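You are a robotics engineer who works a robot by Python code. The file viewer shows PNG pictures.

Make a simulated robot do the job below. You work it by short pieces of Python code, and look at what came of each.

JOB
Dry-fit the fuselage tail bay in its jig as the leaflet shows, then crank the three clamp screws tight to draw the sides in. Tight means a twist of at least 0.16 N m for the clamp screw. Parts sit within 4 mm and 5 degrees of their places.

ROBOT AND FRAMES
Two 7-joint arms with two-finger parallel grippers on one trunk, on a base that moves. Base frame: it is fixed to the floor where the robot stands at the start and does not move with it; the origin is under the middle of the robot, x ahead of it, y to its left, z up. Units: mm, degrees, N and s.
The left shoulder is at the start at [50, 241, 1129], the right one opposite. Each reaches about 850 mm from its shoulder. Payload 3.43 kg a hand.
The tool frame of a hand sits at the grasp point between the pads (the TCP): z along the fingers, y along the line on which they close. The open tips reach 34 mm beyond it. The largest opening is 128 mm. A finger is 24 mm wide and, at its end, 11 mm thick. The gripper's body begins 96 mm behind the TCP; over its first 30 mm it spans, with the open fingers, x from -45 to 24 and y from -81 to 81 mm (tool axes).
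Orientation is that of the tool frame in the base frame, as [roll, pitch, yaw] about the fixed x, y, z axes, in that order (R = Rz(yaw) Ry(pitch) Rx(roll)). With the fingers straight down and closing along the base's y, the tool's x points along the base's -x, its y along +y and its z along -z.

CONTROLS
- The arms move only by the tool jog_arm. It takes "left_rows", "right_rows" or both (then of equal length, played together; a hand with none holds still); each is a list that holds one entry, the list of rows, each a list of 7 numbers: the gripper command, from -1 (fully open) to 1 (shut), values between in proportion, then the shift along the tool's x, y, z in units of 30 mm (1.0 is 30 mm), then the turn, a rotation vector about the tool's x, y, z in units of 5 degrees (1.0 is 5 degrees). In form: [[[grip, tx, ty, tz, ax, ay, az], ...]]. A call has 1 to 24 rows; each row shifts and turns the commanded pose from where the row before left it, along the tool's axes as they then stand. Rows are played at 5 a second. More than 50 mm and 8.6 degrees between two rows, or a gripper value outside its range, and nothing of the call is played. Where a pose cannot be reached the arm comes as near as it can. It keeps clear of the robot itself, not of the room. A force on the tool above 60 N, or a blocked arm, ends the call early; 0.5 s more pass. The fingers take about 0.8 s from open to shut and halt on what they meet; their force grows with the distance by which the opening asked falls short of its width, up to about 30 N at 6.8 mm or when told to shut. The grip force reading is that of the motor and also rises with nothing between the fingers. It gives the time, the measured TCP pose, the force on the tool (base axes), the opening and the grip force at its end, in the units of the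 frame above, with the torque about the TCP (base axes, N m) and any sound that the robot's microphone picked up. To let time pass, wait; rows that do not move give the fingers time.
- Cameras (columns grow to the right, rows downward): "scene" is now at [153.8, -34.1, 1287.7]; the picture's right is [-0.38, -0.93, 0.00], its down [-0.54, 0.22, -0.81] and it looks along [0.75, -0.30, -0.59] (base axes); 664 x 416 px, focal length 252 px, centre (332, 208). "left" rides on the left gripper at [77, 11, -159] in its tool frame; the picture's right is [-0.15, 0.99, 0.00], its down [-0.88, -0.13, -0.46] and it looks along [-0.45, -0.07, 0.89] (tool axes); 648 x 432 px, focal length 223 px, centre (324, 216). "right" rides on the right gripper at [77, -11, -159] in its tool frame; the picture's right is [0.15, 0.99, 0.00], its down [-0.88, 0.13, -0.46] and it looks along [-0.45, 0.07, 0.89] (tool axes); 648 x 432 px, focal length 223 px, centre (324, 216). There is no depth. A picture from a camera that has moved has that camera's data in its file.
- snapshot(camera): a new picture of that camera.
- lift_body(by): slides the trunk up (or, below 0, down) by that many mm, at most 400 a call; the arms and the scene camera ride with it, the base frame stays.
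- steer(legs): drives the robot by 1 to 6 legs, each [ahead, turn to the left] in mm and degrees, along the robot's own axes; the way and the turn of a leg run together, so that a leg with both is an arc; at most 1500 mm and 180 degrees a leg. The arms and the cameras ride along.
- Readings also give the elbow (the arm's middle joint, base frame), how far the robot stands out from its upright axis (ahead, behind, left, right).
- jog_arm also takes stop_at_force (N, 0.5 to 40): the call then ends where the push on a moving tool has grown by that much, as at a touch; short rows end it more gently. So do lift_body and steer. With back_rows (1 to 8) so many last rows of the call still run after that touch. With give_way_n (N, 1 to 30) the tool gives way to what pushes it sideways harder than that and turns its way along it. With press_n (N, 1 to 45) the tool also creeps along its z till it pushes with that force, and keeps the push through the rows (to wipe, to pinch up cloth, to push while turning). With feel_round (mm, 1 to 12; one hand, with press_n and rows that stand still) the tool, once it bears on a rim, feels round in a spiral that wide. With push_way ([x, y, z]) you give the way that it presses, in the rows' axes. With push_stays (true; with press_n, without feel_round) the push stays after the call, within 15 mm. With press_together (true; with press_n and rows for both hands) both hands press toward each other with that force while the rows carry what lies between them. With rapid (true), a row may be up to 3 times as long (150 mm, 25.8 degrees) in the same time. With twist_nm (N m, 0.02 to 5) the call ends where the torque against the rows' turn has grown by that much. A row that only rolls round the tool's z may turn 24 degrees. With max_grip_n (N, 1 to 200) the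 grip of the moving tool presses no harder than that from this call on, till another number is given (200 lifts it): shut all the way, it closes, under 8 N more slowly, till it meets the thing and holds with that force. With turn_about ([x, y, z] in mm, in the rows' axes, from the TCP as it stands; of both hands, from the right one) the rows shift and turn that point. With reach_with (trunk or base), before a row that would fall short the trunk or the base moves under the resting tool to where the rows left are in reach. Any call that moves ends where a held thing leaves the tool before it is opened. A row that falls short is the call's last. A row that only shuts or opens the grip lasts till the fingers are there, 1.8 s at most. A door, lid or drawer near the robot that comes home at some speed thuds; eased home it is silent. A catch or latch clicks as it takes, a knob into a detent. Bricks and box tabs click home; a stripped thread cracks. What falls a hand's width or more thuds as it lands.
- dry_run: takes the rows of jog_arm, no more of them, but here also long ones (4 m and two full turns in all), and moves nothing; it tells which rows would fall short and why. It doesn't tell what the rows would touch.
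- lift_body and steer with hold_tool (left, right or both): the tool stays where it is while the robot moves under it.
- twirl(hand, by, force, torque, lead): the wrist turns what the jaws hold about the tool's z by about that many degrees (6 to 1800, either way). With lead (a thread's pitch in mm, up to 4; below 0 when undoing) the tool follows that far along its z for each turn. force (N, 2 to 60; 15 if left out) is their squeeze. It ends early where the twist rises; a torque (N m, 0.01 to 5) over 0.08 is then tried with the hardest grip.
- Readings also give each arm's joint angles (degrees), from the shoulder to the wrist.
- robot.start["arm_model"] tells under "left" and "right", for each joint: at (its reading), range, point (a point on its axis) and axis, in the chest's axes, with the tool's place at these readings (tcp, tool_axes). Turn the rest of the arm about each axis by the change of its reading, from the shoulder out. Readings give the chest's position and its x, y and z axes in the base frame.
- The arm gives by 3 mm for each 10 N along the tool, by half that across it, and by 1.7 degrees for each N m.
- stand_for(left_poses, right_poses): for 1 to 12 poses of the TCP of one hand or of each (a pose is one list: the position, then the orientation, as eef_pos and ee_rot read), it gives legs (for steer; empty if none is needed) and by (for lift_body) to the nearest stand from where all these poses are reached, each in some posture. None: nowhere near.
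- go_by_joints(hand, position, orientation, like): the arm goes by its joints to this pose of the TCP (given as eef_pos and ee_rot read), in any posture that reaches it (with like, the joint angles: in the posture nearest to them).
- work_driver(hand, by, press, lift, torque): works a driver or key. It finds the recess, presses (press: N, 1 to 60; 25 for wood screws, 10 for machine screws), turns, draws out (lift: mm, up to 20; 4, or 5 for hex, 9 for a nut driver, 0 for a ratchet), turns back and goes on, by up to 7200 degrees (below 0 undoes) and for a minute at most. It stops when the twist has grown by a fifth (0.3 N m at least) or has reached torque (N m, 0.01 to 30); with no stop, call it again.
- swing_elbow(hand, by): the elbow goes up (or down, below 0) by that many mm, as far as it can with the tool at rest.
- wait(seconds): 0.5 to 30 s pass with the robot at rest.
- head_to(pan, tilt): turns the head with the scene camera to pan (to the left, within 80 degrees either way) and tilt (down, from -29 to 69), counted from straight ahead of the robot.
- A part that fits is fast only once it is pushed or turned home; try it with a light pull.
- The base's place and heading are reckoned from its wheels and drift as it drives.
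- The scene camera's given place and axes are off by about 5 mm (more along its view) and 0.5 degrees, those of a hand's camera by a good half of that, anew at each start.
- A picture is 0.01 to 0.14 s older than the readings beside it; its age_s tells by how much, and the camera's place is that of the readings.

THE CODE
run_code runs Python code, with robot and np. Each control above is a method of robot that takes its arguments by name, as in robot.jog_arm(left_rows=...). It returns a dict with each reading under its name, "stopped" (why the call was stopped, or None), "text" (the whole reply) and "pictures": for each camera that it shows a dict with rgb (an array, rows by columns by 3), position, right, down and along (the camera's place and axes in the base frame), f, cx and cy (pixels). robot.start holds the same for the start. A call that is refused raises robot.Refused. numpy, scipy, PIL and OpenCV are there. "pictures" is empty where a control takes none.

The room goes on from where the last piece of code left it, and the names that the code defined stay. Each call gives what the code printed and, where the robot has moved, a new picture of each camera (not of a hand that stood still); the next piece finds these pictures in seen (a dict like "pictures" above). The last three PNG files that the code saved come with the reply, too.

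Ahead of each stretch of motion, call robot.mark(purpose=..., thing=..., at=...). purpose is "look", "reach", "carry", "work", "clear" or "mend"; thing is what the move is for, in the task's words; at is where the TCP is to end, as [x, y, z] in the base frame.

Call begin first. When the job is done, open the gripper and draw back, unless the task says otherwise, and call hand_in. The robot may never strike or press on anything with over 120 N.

Request:
begin()

```text
The code runs in /workdir/runs/start0.
t: 0.0
left_eef_pos: [367.8, -58.2, 1219.9]
left_ee_rot: [-179.9, 0.0, 180.0]
left_wrist_force: [0.5, 0.1, 0.3]
left_ft_torque: [0.0, 0.02, 0.01]
left_width: 127.9
left_grip_force: 0.1
left_joint angles: [127.5, -4.4, -75.9, 60.9, -59.6, 115.2, -103.0]
left_elbow: [289.1, 197.8, 1319.1]
right_eef_pos: [249.2, -361.9, 1174.1]
right_ee_rot: [-179.9, -0.1, -179.9]
right_wrist_force: [0.6, 0.0, -0.2]
right_ft_torque: [-0.02, 0.02, -0.01]
right_width: 127.9
right_grip_force: 0.0
right_joint angles: [14.2, 115.3, 30.0, 114.0, -44.7, 115.2, -141.6]
right_elbow: [33.1, -516.1, 1271.3]
trunk travel left (down, up): [-300.0, 101.0]
robot x, y, heading: [-0.5, -0.8, 0.0]
stands out: [413.0, 280.0, 295.0, 590.0]
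chest position: [0.2, 0.4, 1129.3]
chest axes: [[1.0, 0.0, 0.0], [0.0, 1.0, 0.0], [0.0, 0.0, 1.0]]
head pan, tilt: [-22.1, 35.9]
at 0 s; pictures: scene, right, left
```

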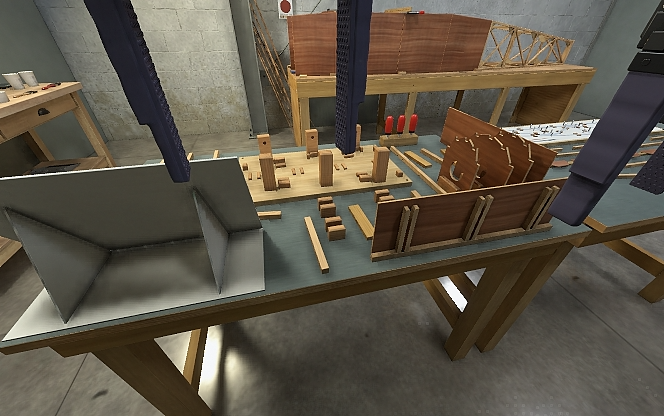

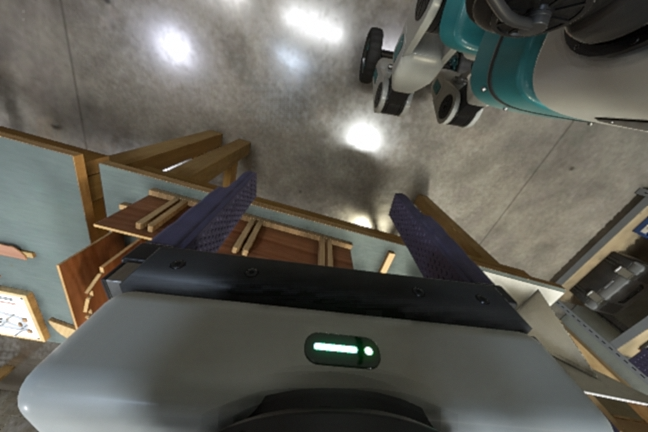

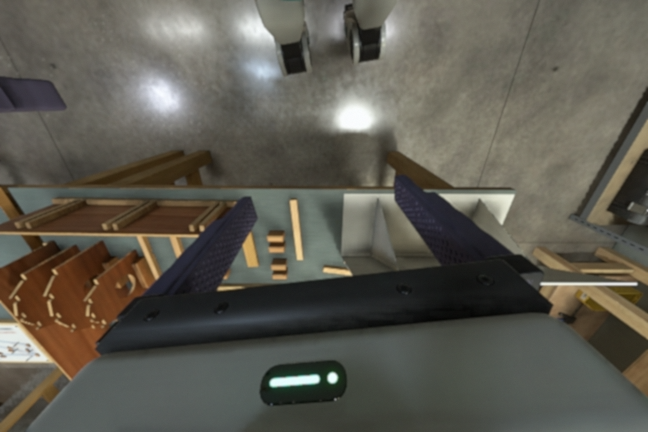

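```python
import numpy as np, cv2
from PIL import Image
print(robot.start.keys())
for k,v in robot.start.items():
    if k not in ('pictures','text'): print(k, v)
P=robot.start['pictures']
for k,v in P.items():
    print(k,{a:b for a,b in v.items() if a!='rgb'}, v['rgb'].shape)
def up(img,name,s=3,box=None):
    if box is not None:
        x0,y0,x1,y1=box; img=img[y0:y1,x0:x1]
    im=cv2.resize(img,None,fx=s,fy=s,interpolation=cv2.INTER_CUBIC)
    Image.fromarray(im).save(name)
up(P['scene']['rgb'],'a.png',3)
up(P['scene']['rgb'],'b.png',6,(230,90,570,290))
```

```text
dict_keys(['stopped', 'text', 't', 'left_eef_pos', 'left_ee_rot', 'left_wrist_force', 'left_ft_torque', 'left_width', 'left_grip_force', 'left_joint angles', 'left_elbow', 'right_eef_pos', 'right_ee_rot', 'right_wrist_force', 'right_ft_torque', 'right_width', 'right_grip_force', 'right_joint angles', 'right_elbow', 'trunk travel left (down, up)', 'robot x, y, heading', 'stands out', 'chest position', 'chest axes', 'head pan, tilt', 'pictures', 'arm_model'])
stopped None
t 0.0
left_eef_pos [367.8, -58.2, 1219.9]
left_ee_rot [-179.9, 0.0, 180.0]
left_wrist_force [0.5, 0.1, 0.3]
left_ft_torque [0.0, 0.02, 0.01]
left_width 127.9
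left_grip_force 0.1
left_joint angles [127.5, -4.4, -75.9, 60.9, -59.6, 115.2, -103.0]
left_elbow [289.1, 197.8, 1319.1]
right_eef_pos [249.2, -361.9, 1174.1]
right_ee_rot [-179.9, -0.1, -179.9]
right_wrist_force [0.6, 0.0, -0.2]
right_ft_torque [-0.02, 0.02, -0.01]
right_width 127.9
right_grip_force 0.0
right_joint angles [14.2, 115.3, 30.0, 114.0, -44.7, 115.2, -141.6]
right_elbow [33.1, -516.1, 1271.3]
trunk travel left (down, up) [-300.0, 101.0]
robot x, y, heading [-0.5, -0.8, 0.0]
stands out [413.0, 280.0, 295.0, 590.0]
chest position [0.2, 0.4, 1129.3]
chest axes [[1.0, 0.0, 0.0], [0.0, 1.0, 0.0], [0.0, 0.0, 1.0]]
head pan, tilt [-22.1, 35.9]
arm_model {'left': {'at': [127.49, -4.37, -75.87, 60.89, -59.61, 115.16, -103.02], 'range': [[-66.0, 170.0], [-23.0, 147.0], [-147.0, 147.0], [2.0, 144.0], [-164.0, 164.0], [-115.0, 115.0], [-172.0, 172.0]], 'point': [[50.0, 176.8, 0.0], [50.0, 241.2, 0.0], [123.6, 234.1, 56.4], [291.1, 198.2, 191.1], [326.5, 121.6, 241.1], [368.1, -58.3, 327.8], [368.1, -58.3, 272.8]], 'axis': [[0.0, -1.0, 0.0], [-0.6087, 0.0, 0.7934], [-0.7911, 0.0762, -0.6069], [0.5755, -0.2435, -0.7807], [-0.2037, 0.8819, -0.4252], [0.9743, 0.2251, 0.0], [0.0, 0.0, 1.0]], 'slides': [False, False, False, False, False, False, False], 'tcp': [368.1, -58.3, 91.8], 'tool_axes': [[-1.0, 0.0002, 0.0], [0.0002, 1.0, 0.0], [0.0, 0.0, -1.0]]}, 'right': {'at': [14.15, 115.33, 30.01, 113.97, -44.73, 115.16, -141.61], 'range': [[-66.0, 170.0], [-23.0, 147.0], [-147.0, 147.0], [2.0, 144.0], [-164.0, 164.0], [-115.0, 115.0], [-172.0, 172.0]], 'point': [[50.0, -176.7, 0.0], [50.0, -241.1, 0.0], [40.3, -325.2, 38.6], [32.2, -517.1, 141.6], [104.2, -477.8, 195.3], [248.8, -363.0, 282.1], [248.8, -363.0, 227.1]], 'axis': [[0.0, -1.0, 0.0], [-0.9697, 0.0, -0.2445], [-0.1046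, -0.9038, 0.4149], [-0.6764, 0.3705, 0.6366], [0.7087, 0.5628, 0.4254], [-0.6218, 0.7832, -0.0003], [0.0005, -0.0001, -1.0]], 'slides': [False, False, False, False, False, False, False], 'tcp': [248.9, -363.0, 46.1], 'tool_axes': [[-1.0, -0.001, -0.0005], [-0.001, 1.0, -0.0001], [0.0005, -0.0001, -1.0]]}}
scene {'position': array([ 153.8,  -34.1, 1287.7]), 'right': array([-0.3767, -0.9263,  0.    ]), 'down': array([-0.5437,  0.2211, -0.8097]), 'along': array([ 0.75  , -0.305 , -0.5869]), 'f': 252.1, 'cx': 332.0, 'cy': 208.0, 'age_s': 0.047} (416, 664, 3)
right {'position': array([ 171.4, -374.8, 1334.6]), 'right': array([-1.478e-01,  9.890e-01,  8.000e-04]), 'down': array([0.8805, 0.1312, 0.4555]), 'along': array([ 0.4503,  0.068 , -0.8902]), 'f': 223.0, 'cx': 324.0, 'cy': 216.0, 'age_s': 0.042} (432, 648, 3)
left {'position': array([ 291.7,  -45.5, 1380.2]), 'right': array([ 1.475e-01,  9.891e-01, -7.000e-04]), 'down': array([ 0.88  , -0.1309,  0.4565]), 'along': array([ 0.4514, -0.068 , -0.8897]), 'f': 223.0, 'cx': 324.0, 'cy': 216.0, 'age_s': 0.018} (432, 648, 3)
at 0 s; pictures: a.png
```

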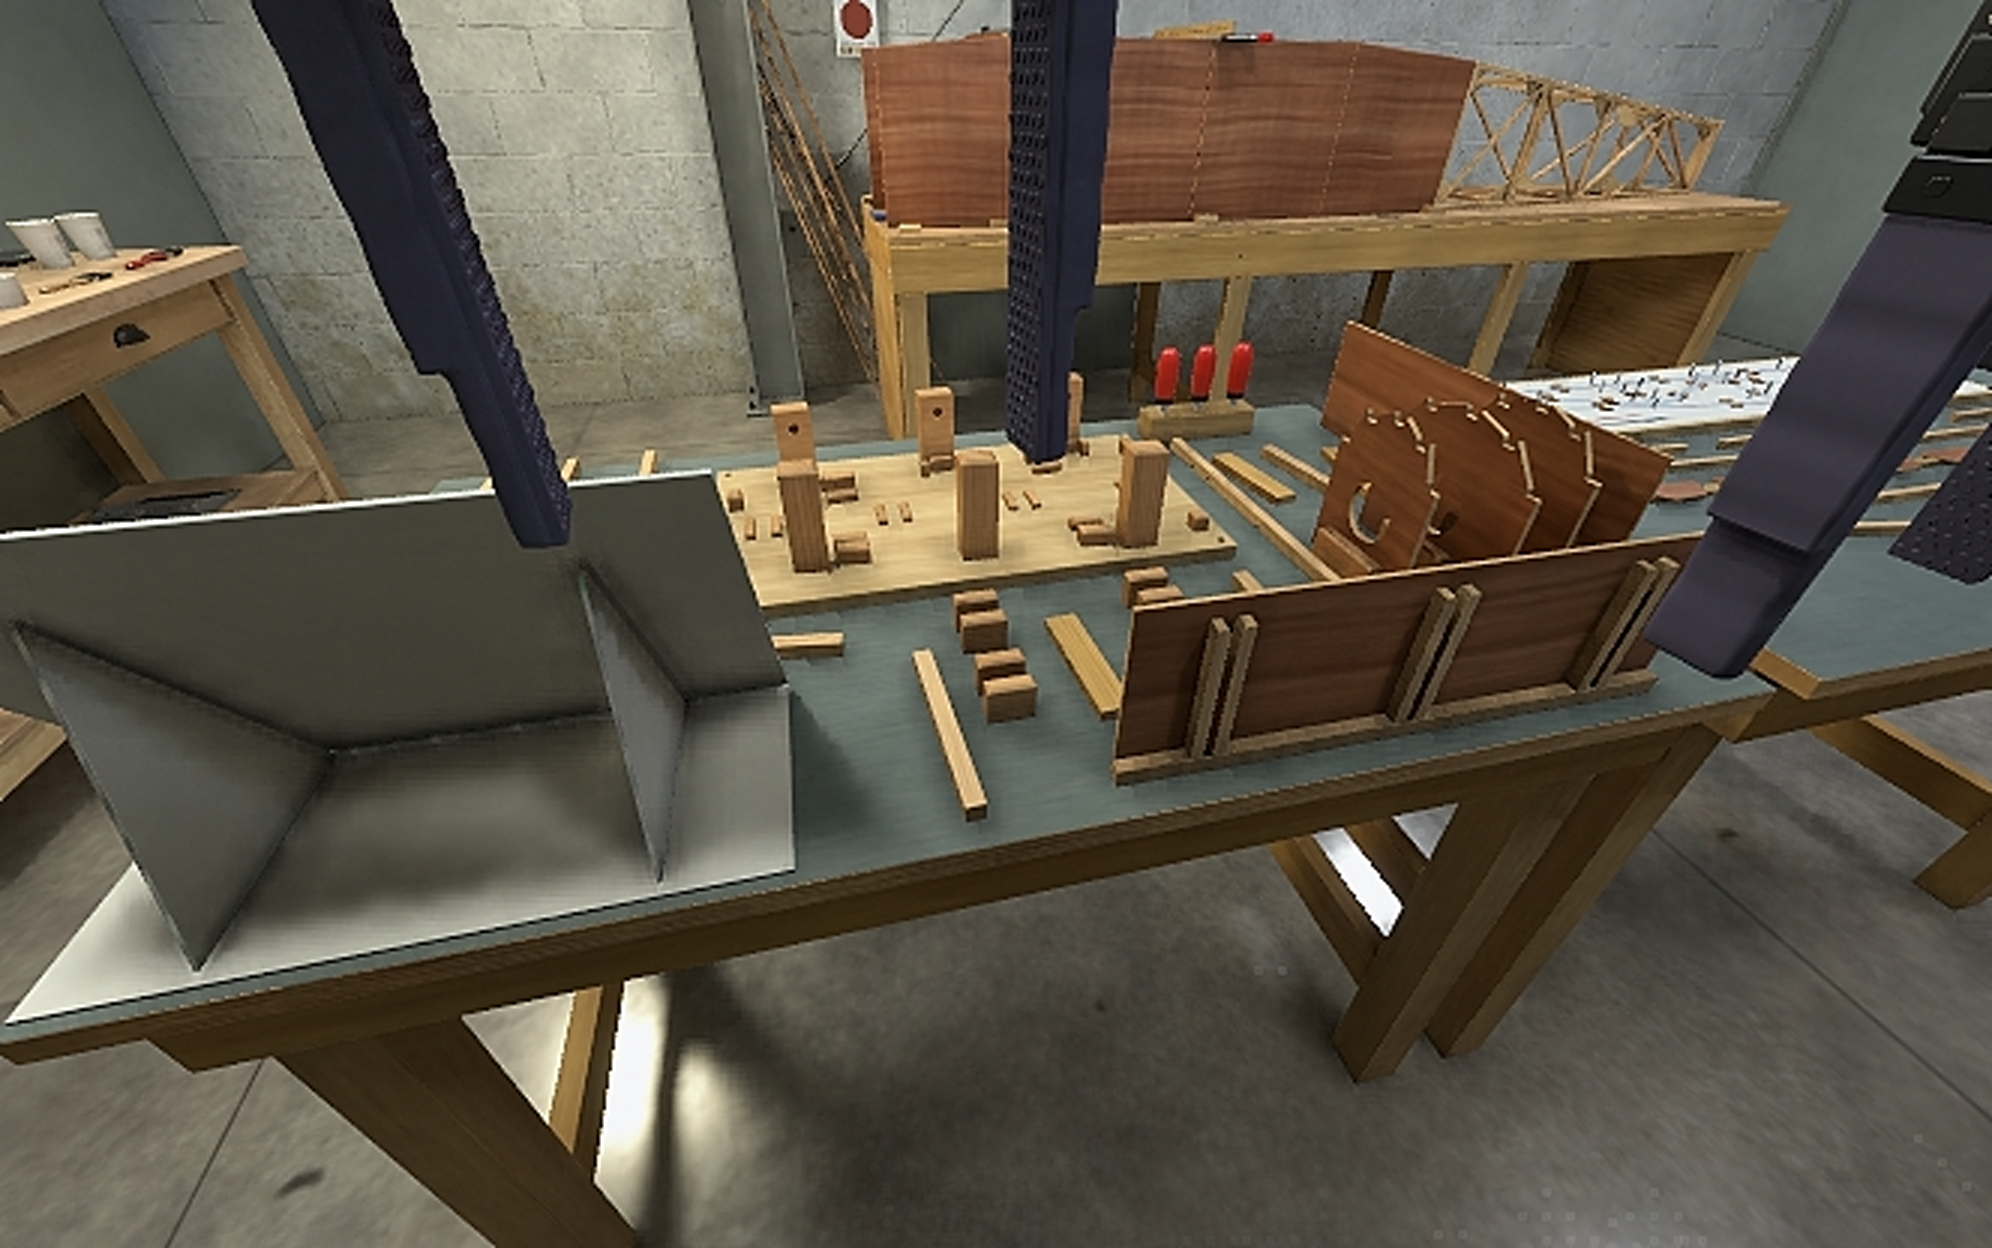

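View /workdir/runs/start0/b.png

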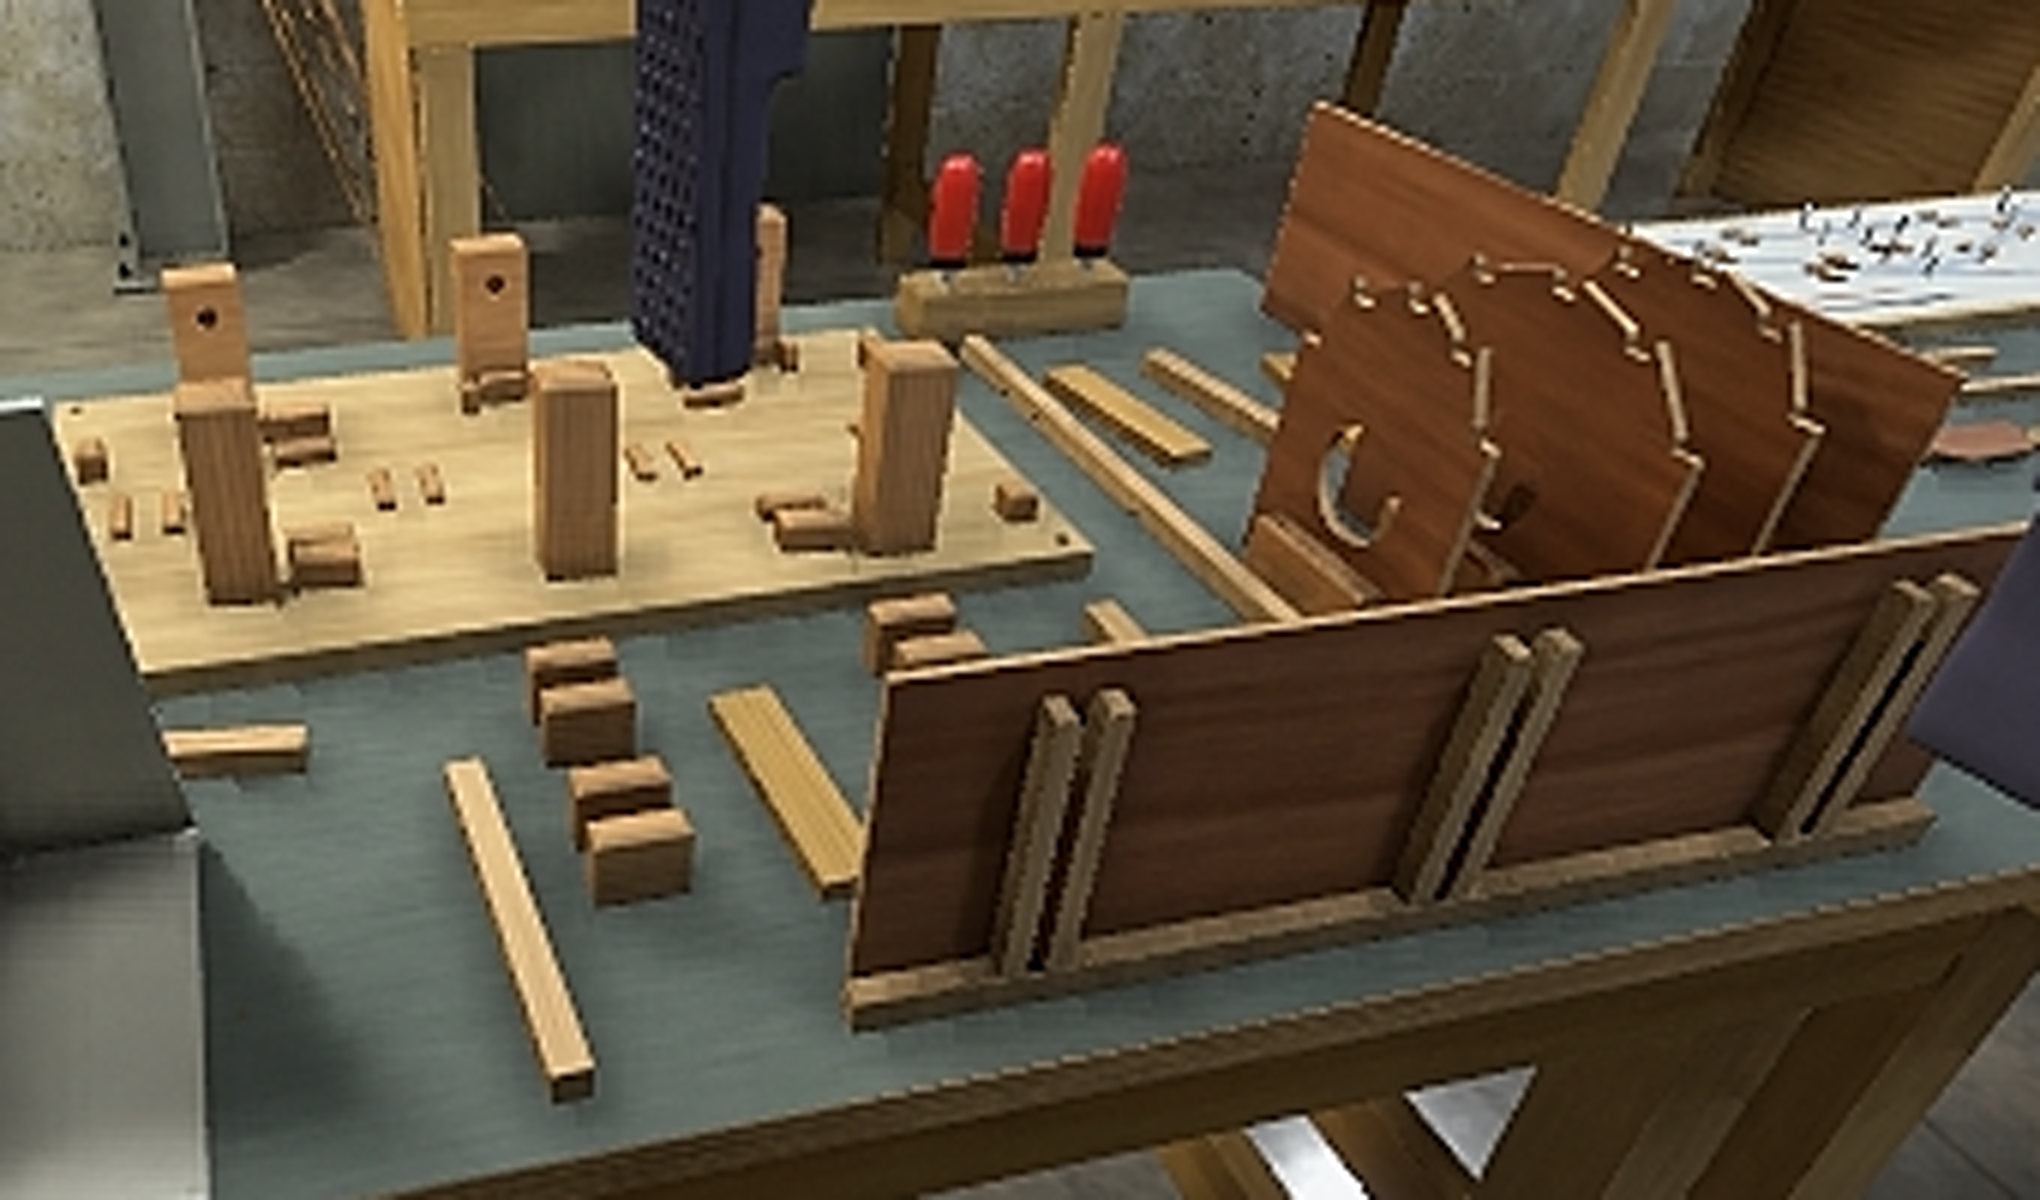

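```python
from scipy.spatial.transform import Rotation as Rot
import pickle, os
LOG={}
def ray(p,u,v):
    d=np.array(p['along'])+np.array(p['right'])*(u-p['cx'])/p['f']+np.array(p['down'])*(v-p['cy'])/p['f']
    return np.array(p['position'],float),d/np.linalg.norm(d)
def onz(p,u,v,z):
    o,d=ray(p,u,v); return o+d*(z-o[2])/d[2]
def proj(p,X):
    X=np.asarray(X,float)-np.array(p['position'])
    z=X@np.array(p['along'])
    return np.stack([p['cx']+p['f']*(X@np.array(p['right']))/z,p['cy']+p['f']*(X@np.array(p['down']))/z],-1)
LOG['s0']=P['scene'];LOG['l0']=P['left'];LOG['r0']=P['right']
robot.mark(purpose="look",thing="way round the bench",at=[367.8,-58.2,1219.9])
r=robot.head_to(pan=50,tilt=35)
print(r['text'])
LOG['s1']=r['pictures']['scene'] if 'scene' in r['pictures'] else robot.snapshot(camera='scene')['pictures']['scene']
up(LOG['s1']['rgb'],'a.png',2)
```

```text
t: 1.8
left_eef_pos: [367.7, -58.2, 1219.9]
left_ee_rot: [-179.9, 0.0, 180.0]
left_wrist_force: [0.1, 0.4, -1.1]
left_ft_torque: [0.03, 0.02, 0.04]
left_width: 127.9
left_grip_force: 0.0
left_joint angles: [127.5, -4.4, -75.9, 60.9, -59.6, 115.2, -103.0]
left_elbow: [289.1, 197.8, 1319.1]
right_eef_pos: [249.2, -361.9, 1174.1]
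right_ee_rot: [-179.9, -0.1, -179.9]
right_wrist_force: [-0.5, -0.1, -0.7]
right_ft_torque: [-0.02, 0.0, 0.02]
right_width: 127.9
right_grip_force: 0.0
right_joint angles: [14.2, 115.3, 30.0, 114.0, -44.7, 115.2, -141.6]
right_elbow: [33.1, -516.1, 1271.3]
trunk travel left (down, up): [-300.0, 101.0]
robot x, y, heading: [-0.5, -0.8, 0.0]
stands out: [413.0, 280.0, 295.0, 590.0]
chest position: [0.2, 0.4, 1129.3]
chest axes: [[1.0, 0.0, 0.0], [0.0, 1.0, 0.0], [0.0, 0.0, 1.0]]
head pan, tilt: [49.9, 35.0]
at 2 s; pictures: scene, a.png
```

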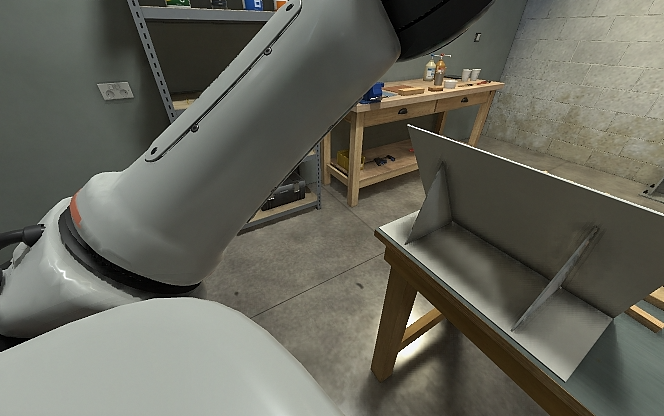

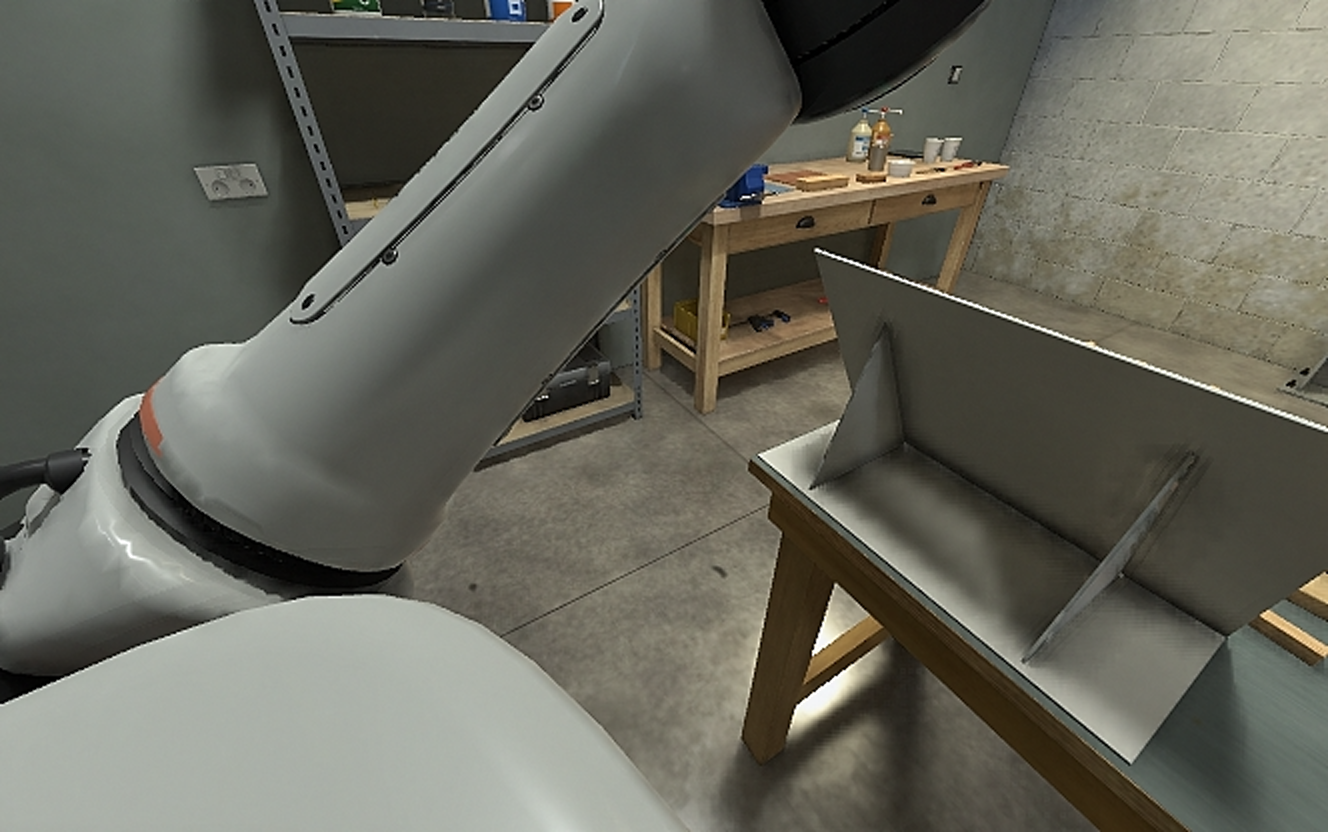

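```python
s0,s1=LOG['s0'],LOG['s1']
def tri(obs):
    A=np.zeros((3,3));b=np.zeros(3)
    rs=[ray(p,u,v) for p,u,v in obs]
    for o,d in rs:
        M=np.eye(3)-np.outer(d,d);A+=M;b+=M@o
    X=np.linalg.solve(A,b)
    return X,[float(np.linalg.norm(np.cross(X-o,d))) for o,d in rs]
np.set_printoptions(precision=1,suppress=True)
print({a:b for a,b in s1.items() if a!='rgb'})
for n,(u,v) in dict(benchleg=(765,765),shelfleg=(638,418),shelfb=(480,467),b2leg=(706,413),b2legback=(652,368),b2legfar=(943,293),corner=(965,272),pillar=(1285,392)).items():
    print(n,onz(s1,u/2,v/2,0))
for n,(u,v) in dict(leg1=(1360,1082),leg2=(1450,1057),pillar=(752,415),pillar2=(803,402),fus_leg=(900,440),corner=(325,425),cornerR=(1725,325)).items():
    print(n,onz(s0,u/3,v/3,0))
# triangulate bench points
l0,r0=LOG['l0'],LOG['r0']
print(tri([(s0,794/3,868/3),(l0,343,194)]))
print(tri([(s0,8/3,1022/3),(l0,514,194),(s1,758/2,455/2)]))
print(tri([(s0,975/3,805/3),(l0,293,200)]))
for z in (800,850,900):
    print(z,onz(s1,750/2,460/2,z),onz(s0,1320/3,405/3,z),onz(s0,1775/3,692/3,z),onz(s0,440/3,483/3,z), onz(s0,890/3,237/3,z),onz(s0,1785/3,205/3,z))
```

```text
{'position': array([ 128.6,   69.6, 1289.3]), 'right': array([ 0.8, -0.6,  0. ]), 'down': array([-0.4, -0.4, -0.8]), 'along': array([ 0.5,  0.6, -0.6]), 'f': 252.1, 'cx': 332.0, 'cy': 208.0, 'age_s': 0.046}
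benchleg [609.9 289.4  -0. ]
shelfleg [1218.2 1542.4    0. ]
shelfb [ 544.2 1676.7    0. ]
b2leg [1476.2 1376.2    0. ]
b2legback [1547.7 1850.9    0. ]
b2legfar [3726.8 1373.3    0. ]
corner [4274.6 1467.1    0. ]
pillar [3720.3 -282.4    0. ]
leg1 [ 440.  -771.6    0. ]
leg2 [ 414.4 -934.4    0. ]
pillar [3777.  -272.6    0. ]
pillar2 [3862.2 -526.4    0. ]
fus_leg [3225.5 -830.7    0. ]
corner [4381.1 1545.7    0. ]
cornerR [ 3058.7 -6237.7     0. ]
(array([509.2, -27.8, 841.1]), [0.901701527099222, 0.9017015270992292])
(array([561.3, 392.8, 859.9]), [5.868366287289905, 2.883449970931736, 3.8323995738930554])
(array([ 498.8, -157. ,  860.6]), [0.9781012531141836, 0.9781012531141956])
800 [604. 433. 800.] [ 1186.2 -1093.9   800. ] [ 385.3 -950.2  800. ] [1416.1  340.4  800. ] [3208.7 -848.9  800. ] [ 2474.7 -4948.8   800. ]
850 [555.4 395.9 850. ] [1080.3 -985.2  850. ] [ 361.5 -856.3  850. ] [1286.6  302.   850. ] [2895.5 -765.3  850. ] [ 2236.8 -4444.9   850. ]
900 [506.8 358.7 900. ] [ 974.5 -876.6  900. ] [ 337.8 -762.4  900. ] [1157.2  263.6  900. ] [2582.3 -681.8  900. ] [ 1998.8 -3941.1   900. ]
at 2 s; pictures: none, as the robot has not moved
```

```python
th=np.radians(-8.8)
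Rr=np.array([[np.cos(th),-np.sin(th),0],[np.sin(th),np.cos(th),0],[0,0,1]])
def room(X): return Rr.T@np.asarray(X)
X,e=tri([(s1,815/2,250/2),(l0,637,284)]);print('leaf top left',X,room(X),e)
for n,(u,v) in dict(leafbase_far=(790,686),leafbase_near=(794,868),jig_nr=(1237,560),jig_fr=(1125,437),jig_fl=(718,470),panelA_l=(1116,785),panelA_r=(1655,690),panelB_far=(1322,428),screwblk_l=(1143,440),screwblk_r=(1253,430),longstick0=(1175,445),blk1=(962,652),blk2=(985,723)).items():
    X=onz(s0,u/3,v/3,845);print(n,X,room(X))
print('wheel',onz(l0,293,72,30),onz(l0,366,60,30))
up(l0['rgb'],'a.png',3);up(r0['rgb'],'b.png',3)
```

```text
leaf top left [ 602.   382.1 1127.3] [ 536.5  469.7 1127.3] [1.6690796938320527, 1.6690796938321049]
leafbase_far [701.4 -57.5 845. ] [701.9  50.5 845. ]
leafbase_near [506.2 -26.9 845. ] [504.4  50.8 845. ]
jig_nr [ 731.1 -562.6  845. ] [ 808.6 -444.2  845. ]
jig_fr [1092.8 -626.7  845. ] [1175.8 -452.2  845. ]
jig_fl [1201.9  -44.1  845. ] [1194.5  140.3  845. ]
panelA_l [ 488.8 -270.2  845. ] [ 524.3 -192.2  845. ]
panelA_r [ 405.8 -769.8  845. ] [ 518.8 -698.7  845. ]
panelB_far [1009.2 -928.3  845. ] [1139.3 -762.9  845. ]
screwblk_l [1072.4 -645.9  845. ] [1158.6 -474.2  845. ]
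screwblk_r [1042.8 -823.9  845. ] [1156.5 -654.6  845. ]
longstick0 [1038.1 -679.9  845. ] [1129.9 -513.   845. ]
blk1 [ 689.7 -217.2  845. ] [ 714.9 -109.1  845. ]
blk2 [ 591.  -201.9  845. ] [ 614.9 -109.1  845. ]
wheel [ 135.1 -183.4   30. ] [139.4 188.8  30. ]
at 2 s; pictures: a.png, b.png
```

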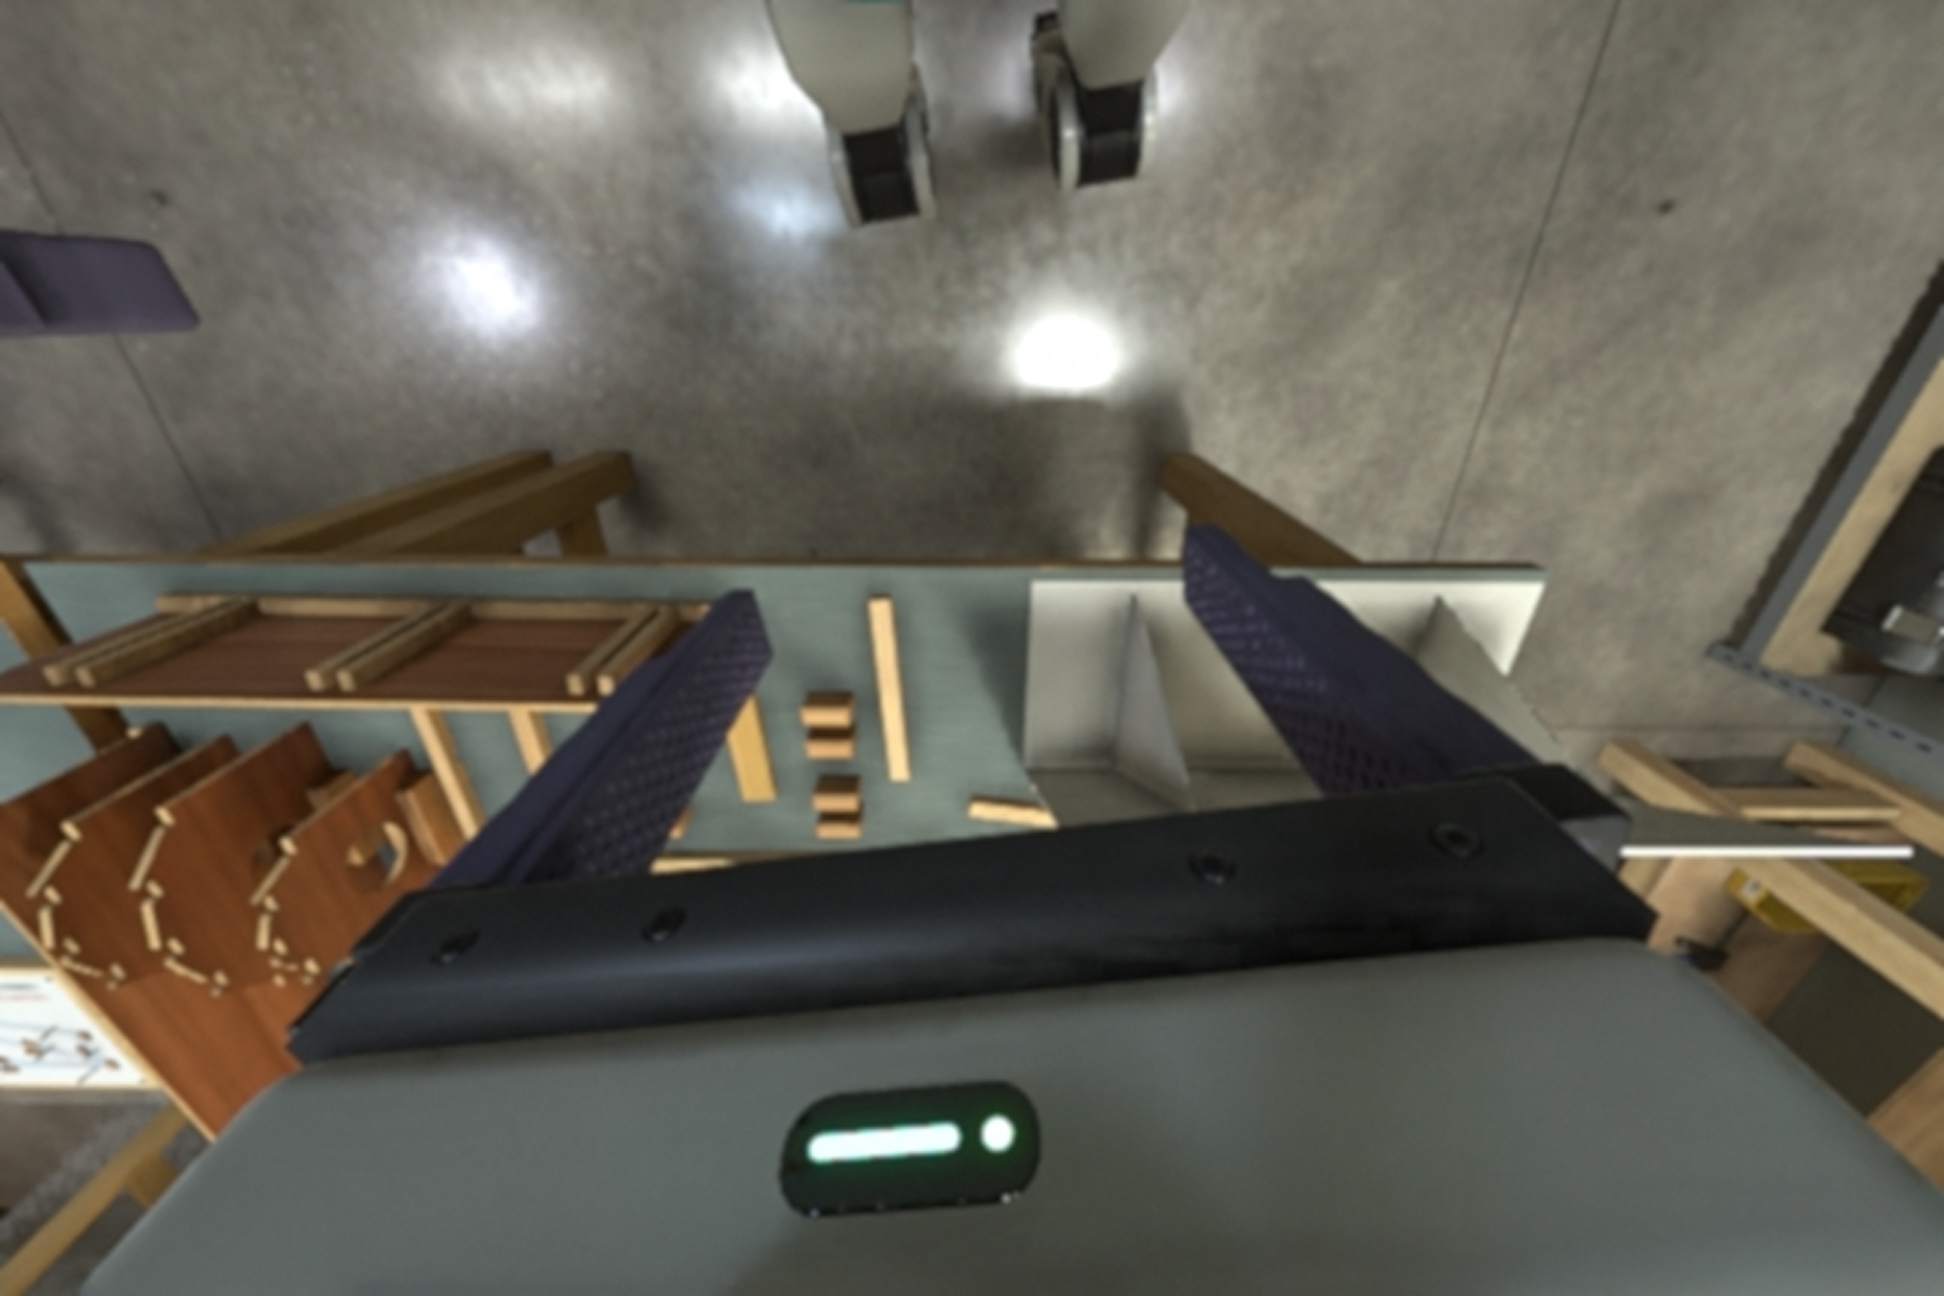

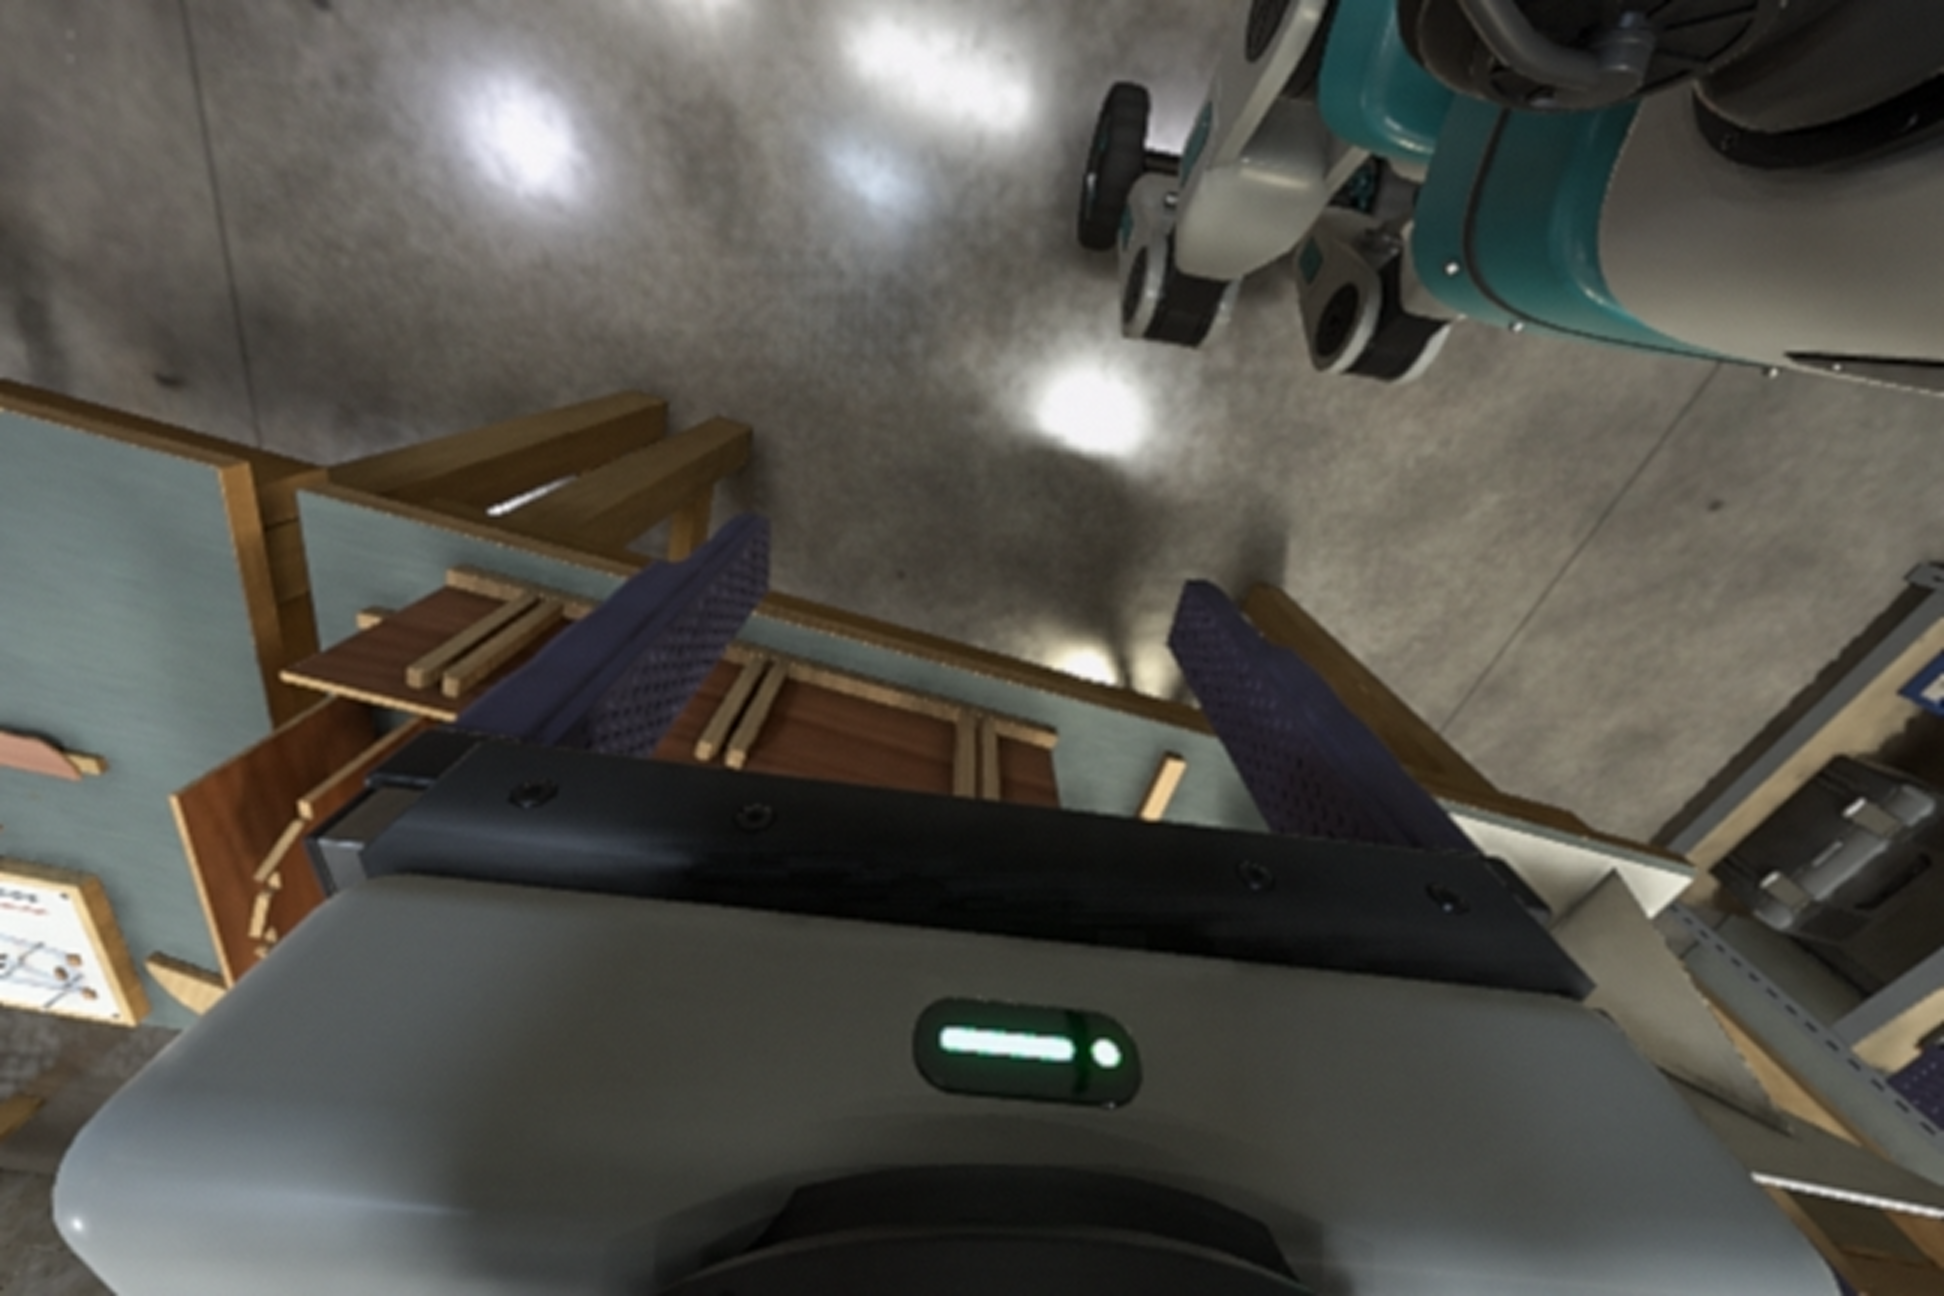

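View /workdir/runs/start0/b.png

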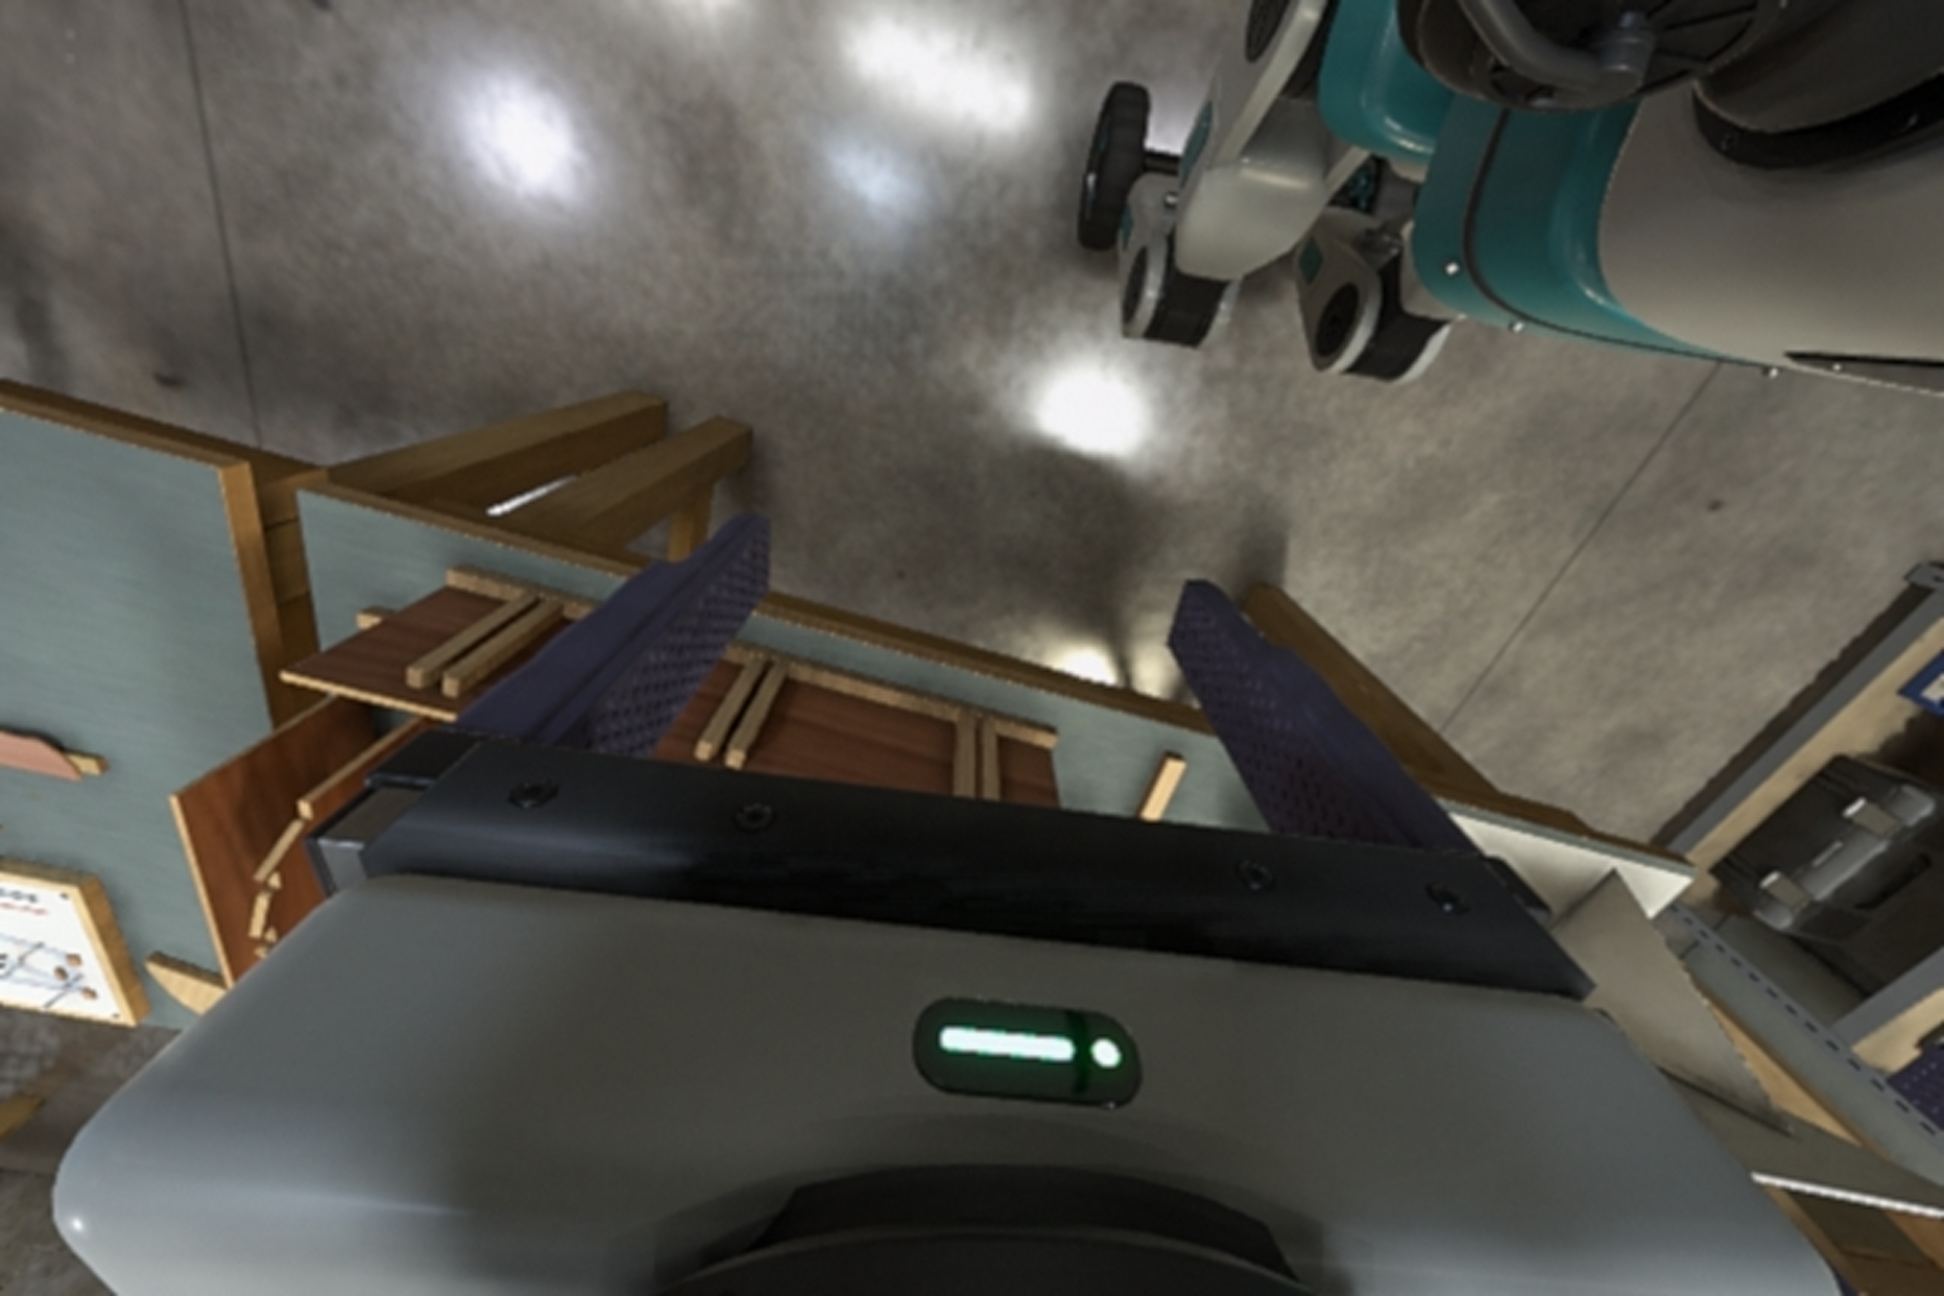

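```python
def grid(p,name,box,s=8,step=10,pts=None,lines=None):
    img=p['rgb'] if isinstance(p,dict) else p
    x0,y0,x1,y1=box
    im=cv2.resize(np.ascontiguousarray(img[y0:y1,x0:x1]),None,fx=s,fy=s,interpolation=cv2.INTER_CUBIC)
    tf=lambda q:(int(round((q[0]-x0)*s)),int(round((q[1]-y0)*s)))
    for x in range((x0//step+1)*step,x1,step):
        cv2.line(im,tf((x,y0)),(tf((x,y0))[0],8),(255,255,0),1);cv2.putText(im,str(x),(tf((x,y0))[0]-12,22),0,0.4,(255,255,0),1)
    for y in range((y0//step+1)*step,y1,step):
        cv2.line(im,tf((x0,y)),(8,tf((x0,y))[1]),(255,255,0),1);cv2.putText(im,str(y),(10,tf((x0,y))[1]+4),0,0.4,(255,255,0),1)
    if pts is not None:
        for X in pts: cv2.circle(im,tf(proj(p,X)),3,(0,255,255),-1)
    if lines is not None:
        for a,b in lines: cv2.line(im,tf(proj(p,a)),tf(proj(p,b)),(0,255,0),1,cv2.LINE_AA)
    Image.fromarray(im).save(name)
for n,obs in dict(
  A_topR=[(r0,281/3,677/3),(s0,1740/3,530/3)],
  A_botR=[(r0,450/3,570/3),(s0,1655/3,675/3),(l0,160/3,598/3)],
  A_botL=[(r0,1056/3,737/3),(s0,1116/3,768/3)],
  A_up3b=[(r0,414/3,676/3),(s0,1668/3,562/3),(l0,55/3,675/3)],
  A_up3a=[(r0,451/3,685/3),(s0,1645/3,565/3),(l0,88/3,676/3)],
  A_up2b=[(r0,704/3,750/3),(s0,1470/3,590/3),(l0,315/3,680/3)],
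  A_up2a=[(r0,735/3,758/3),(s0,1444/3,592/3),(l0,347/3,680/3)],
  A_up1b=[(s0,1245/3,620/3),(l0,577/3,683/3)],
  A_up1a=[(s0,1219/3,623/3),(l0,608/3,683/3)],
  F1=[(s0,1437/3,495/3),(l0,288/3,843/3)],
  F2=[(s0,1536/3,500/3),(l0,165/3,813/3)],
  F3=[(s0,1595/3,484/3),(l0,72/3,828/3),(r0,306/3,805/3)],
  F1t=[(s0,1400/3,412/3),(l0,278/3,968/3)],
  Btop=[(s0,1670/3,458/3),(r0,177/3,797/3)],
  ).items():
    X,e=tri(obs);print(n,X,room(X),np.round(e,1))
for n,(u,v) in dict(c1=(762,530),c2=(893,517),c3=(1021,503),pn1=(810,571),pn2=(981,558),pn3=(1138,546),pf2=(937,470),e1=(735,508),e2=(1198,528)).items():
    X=onz(s0,u/3,v/3,865);print(n,room(X))
grid(s0,'a.png',(360,160,600,275),8)
```

```text
A_topR [ 399.2 -713.4 1022.7] [ 503.6 -644.  1022.7] [1.4 1.4]
A_botR [ 397.9 -723.1  882.2] [ 503.9 -653.7  882.2] [4.6 2.9 5.1]
A_botL [ 474.5 -259.4  879.8] [ 508.6 -183.7  879.8] [1.8 1.8]
A_up3b [ 411.6 -669.6  997.7] [ 509.2 -598.7  997.7] [4.1 2.8 5. ]
A_up3a [ 415.4 -650.   997.1] [ 510.  -578.8  997.1] [4.3 3.  5.2]
A_up2b [ 440.  -504.2  997.4] [ 511.9 -431.   997.4] [3.8 3.  5.2]
A_up2a [ 444.  -485.1  996.9] [ 513.  -411.5  996.9] [3.9 2.6 4.6]
A_up1b [ 477.5 -346.5  987.7] [ 524.9 -269.3  987.7] [1.9 1.9]
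A_up1a [ 479.8 -325.7  989. ] [ 523.9 -248.4  989. ] [2.7 2.7]
F1 [ 593.6 -654.5  970.4] [ 686.8 -556.   970.4] [2.1 2.1]
F2 [ 549.3 -727.4  972.3] [ 654.1 -634.8  972.3] [1.4 1.4]
F3 [ 536.7 -776.4  985.6] [ 649.2 -685.2  985.6] [2.9 6.2 5.8]
F1t [ 685.1 -682.8 1013.9] [ 781.5 -570.  1013.9] [3.4 3.4]
Btop [ 502.6 -807.4 1018.5] [ 620.2 -721.  1018.5] [1.5 1.5]
c1 [965.8  74.6 865. ]
c2 [962.6 -75.8 865. ]
c3 [ 962.7 -232.4  865. ]
pn1 [862.5  24.2 865. ]
pn2 [ 846.8 -156.9  865. ]
pn3 [ 831.9 -332.   865. ]
pf2 [1080.8 -148.7  865. ]
e1 [1029.6  107.1  865. ]
e2 [ 854.6 -415.1  865. ]
at 2 s; pictures: a.png
```

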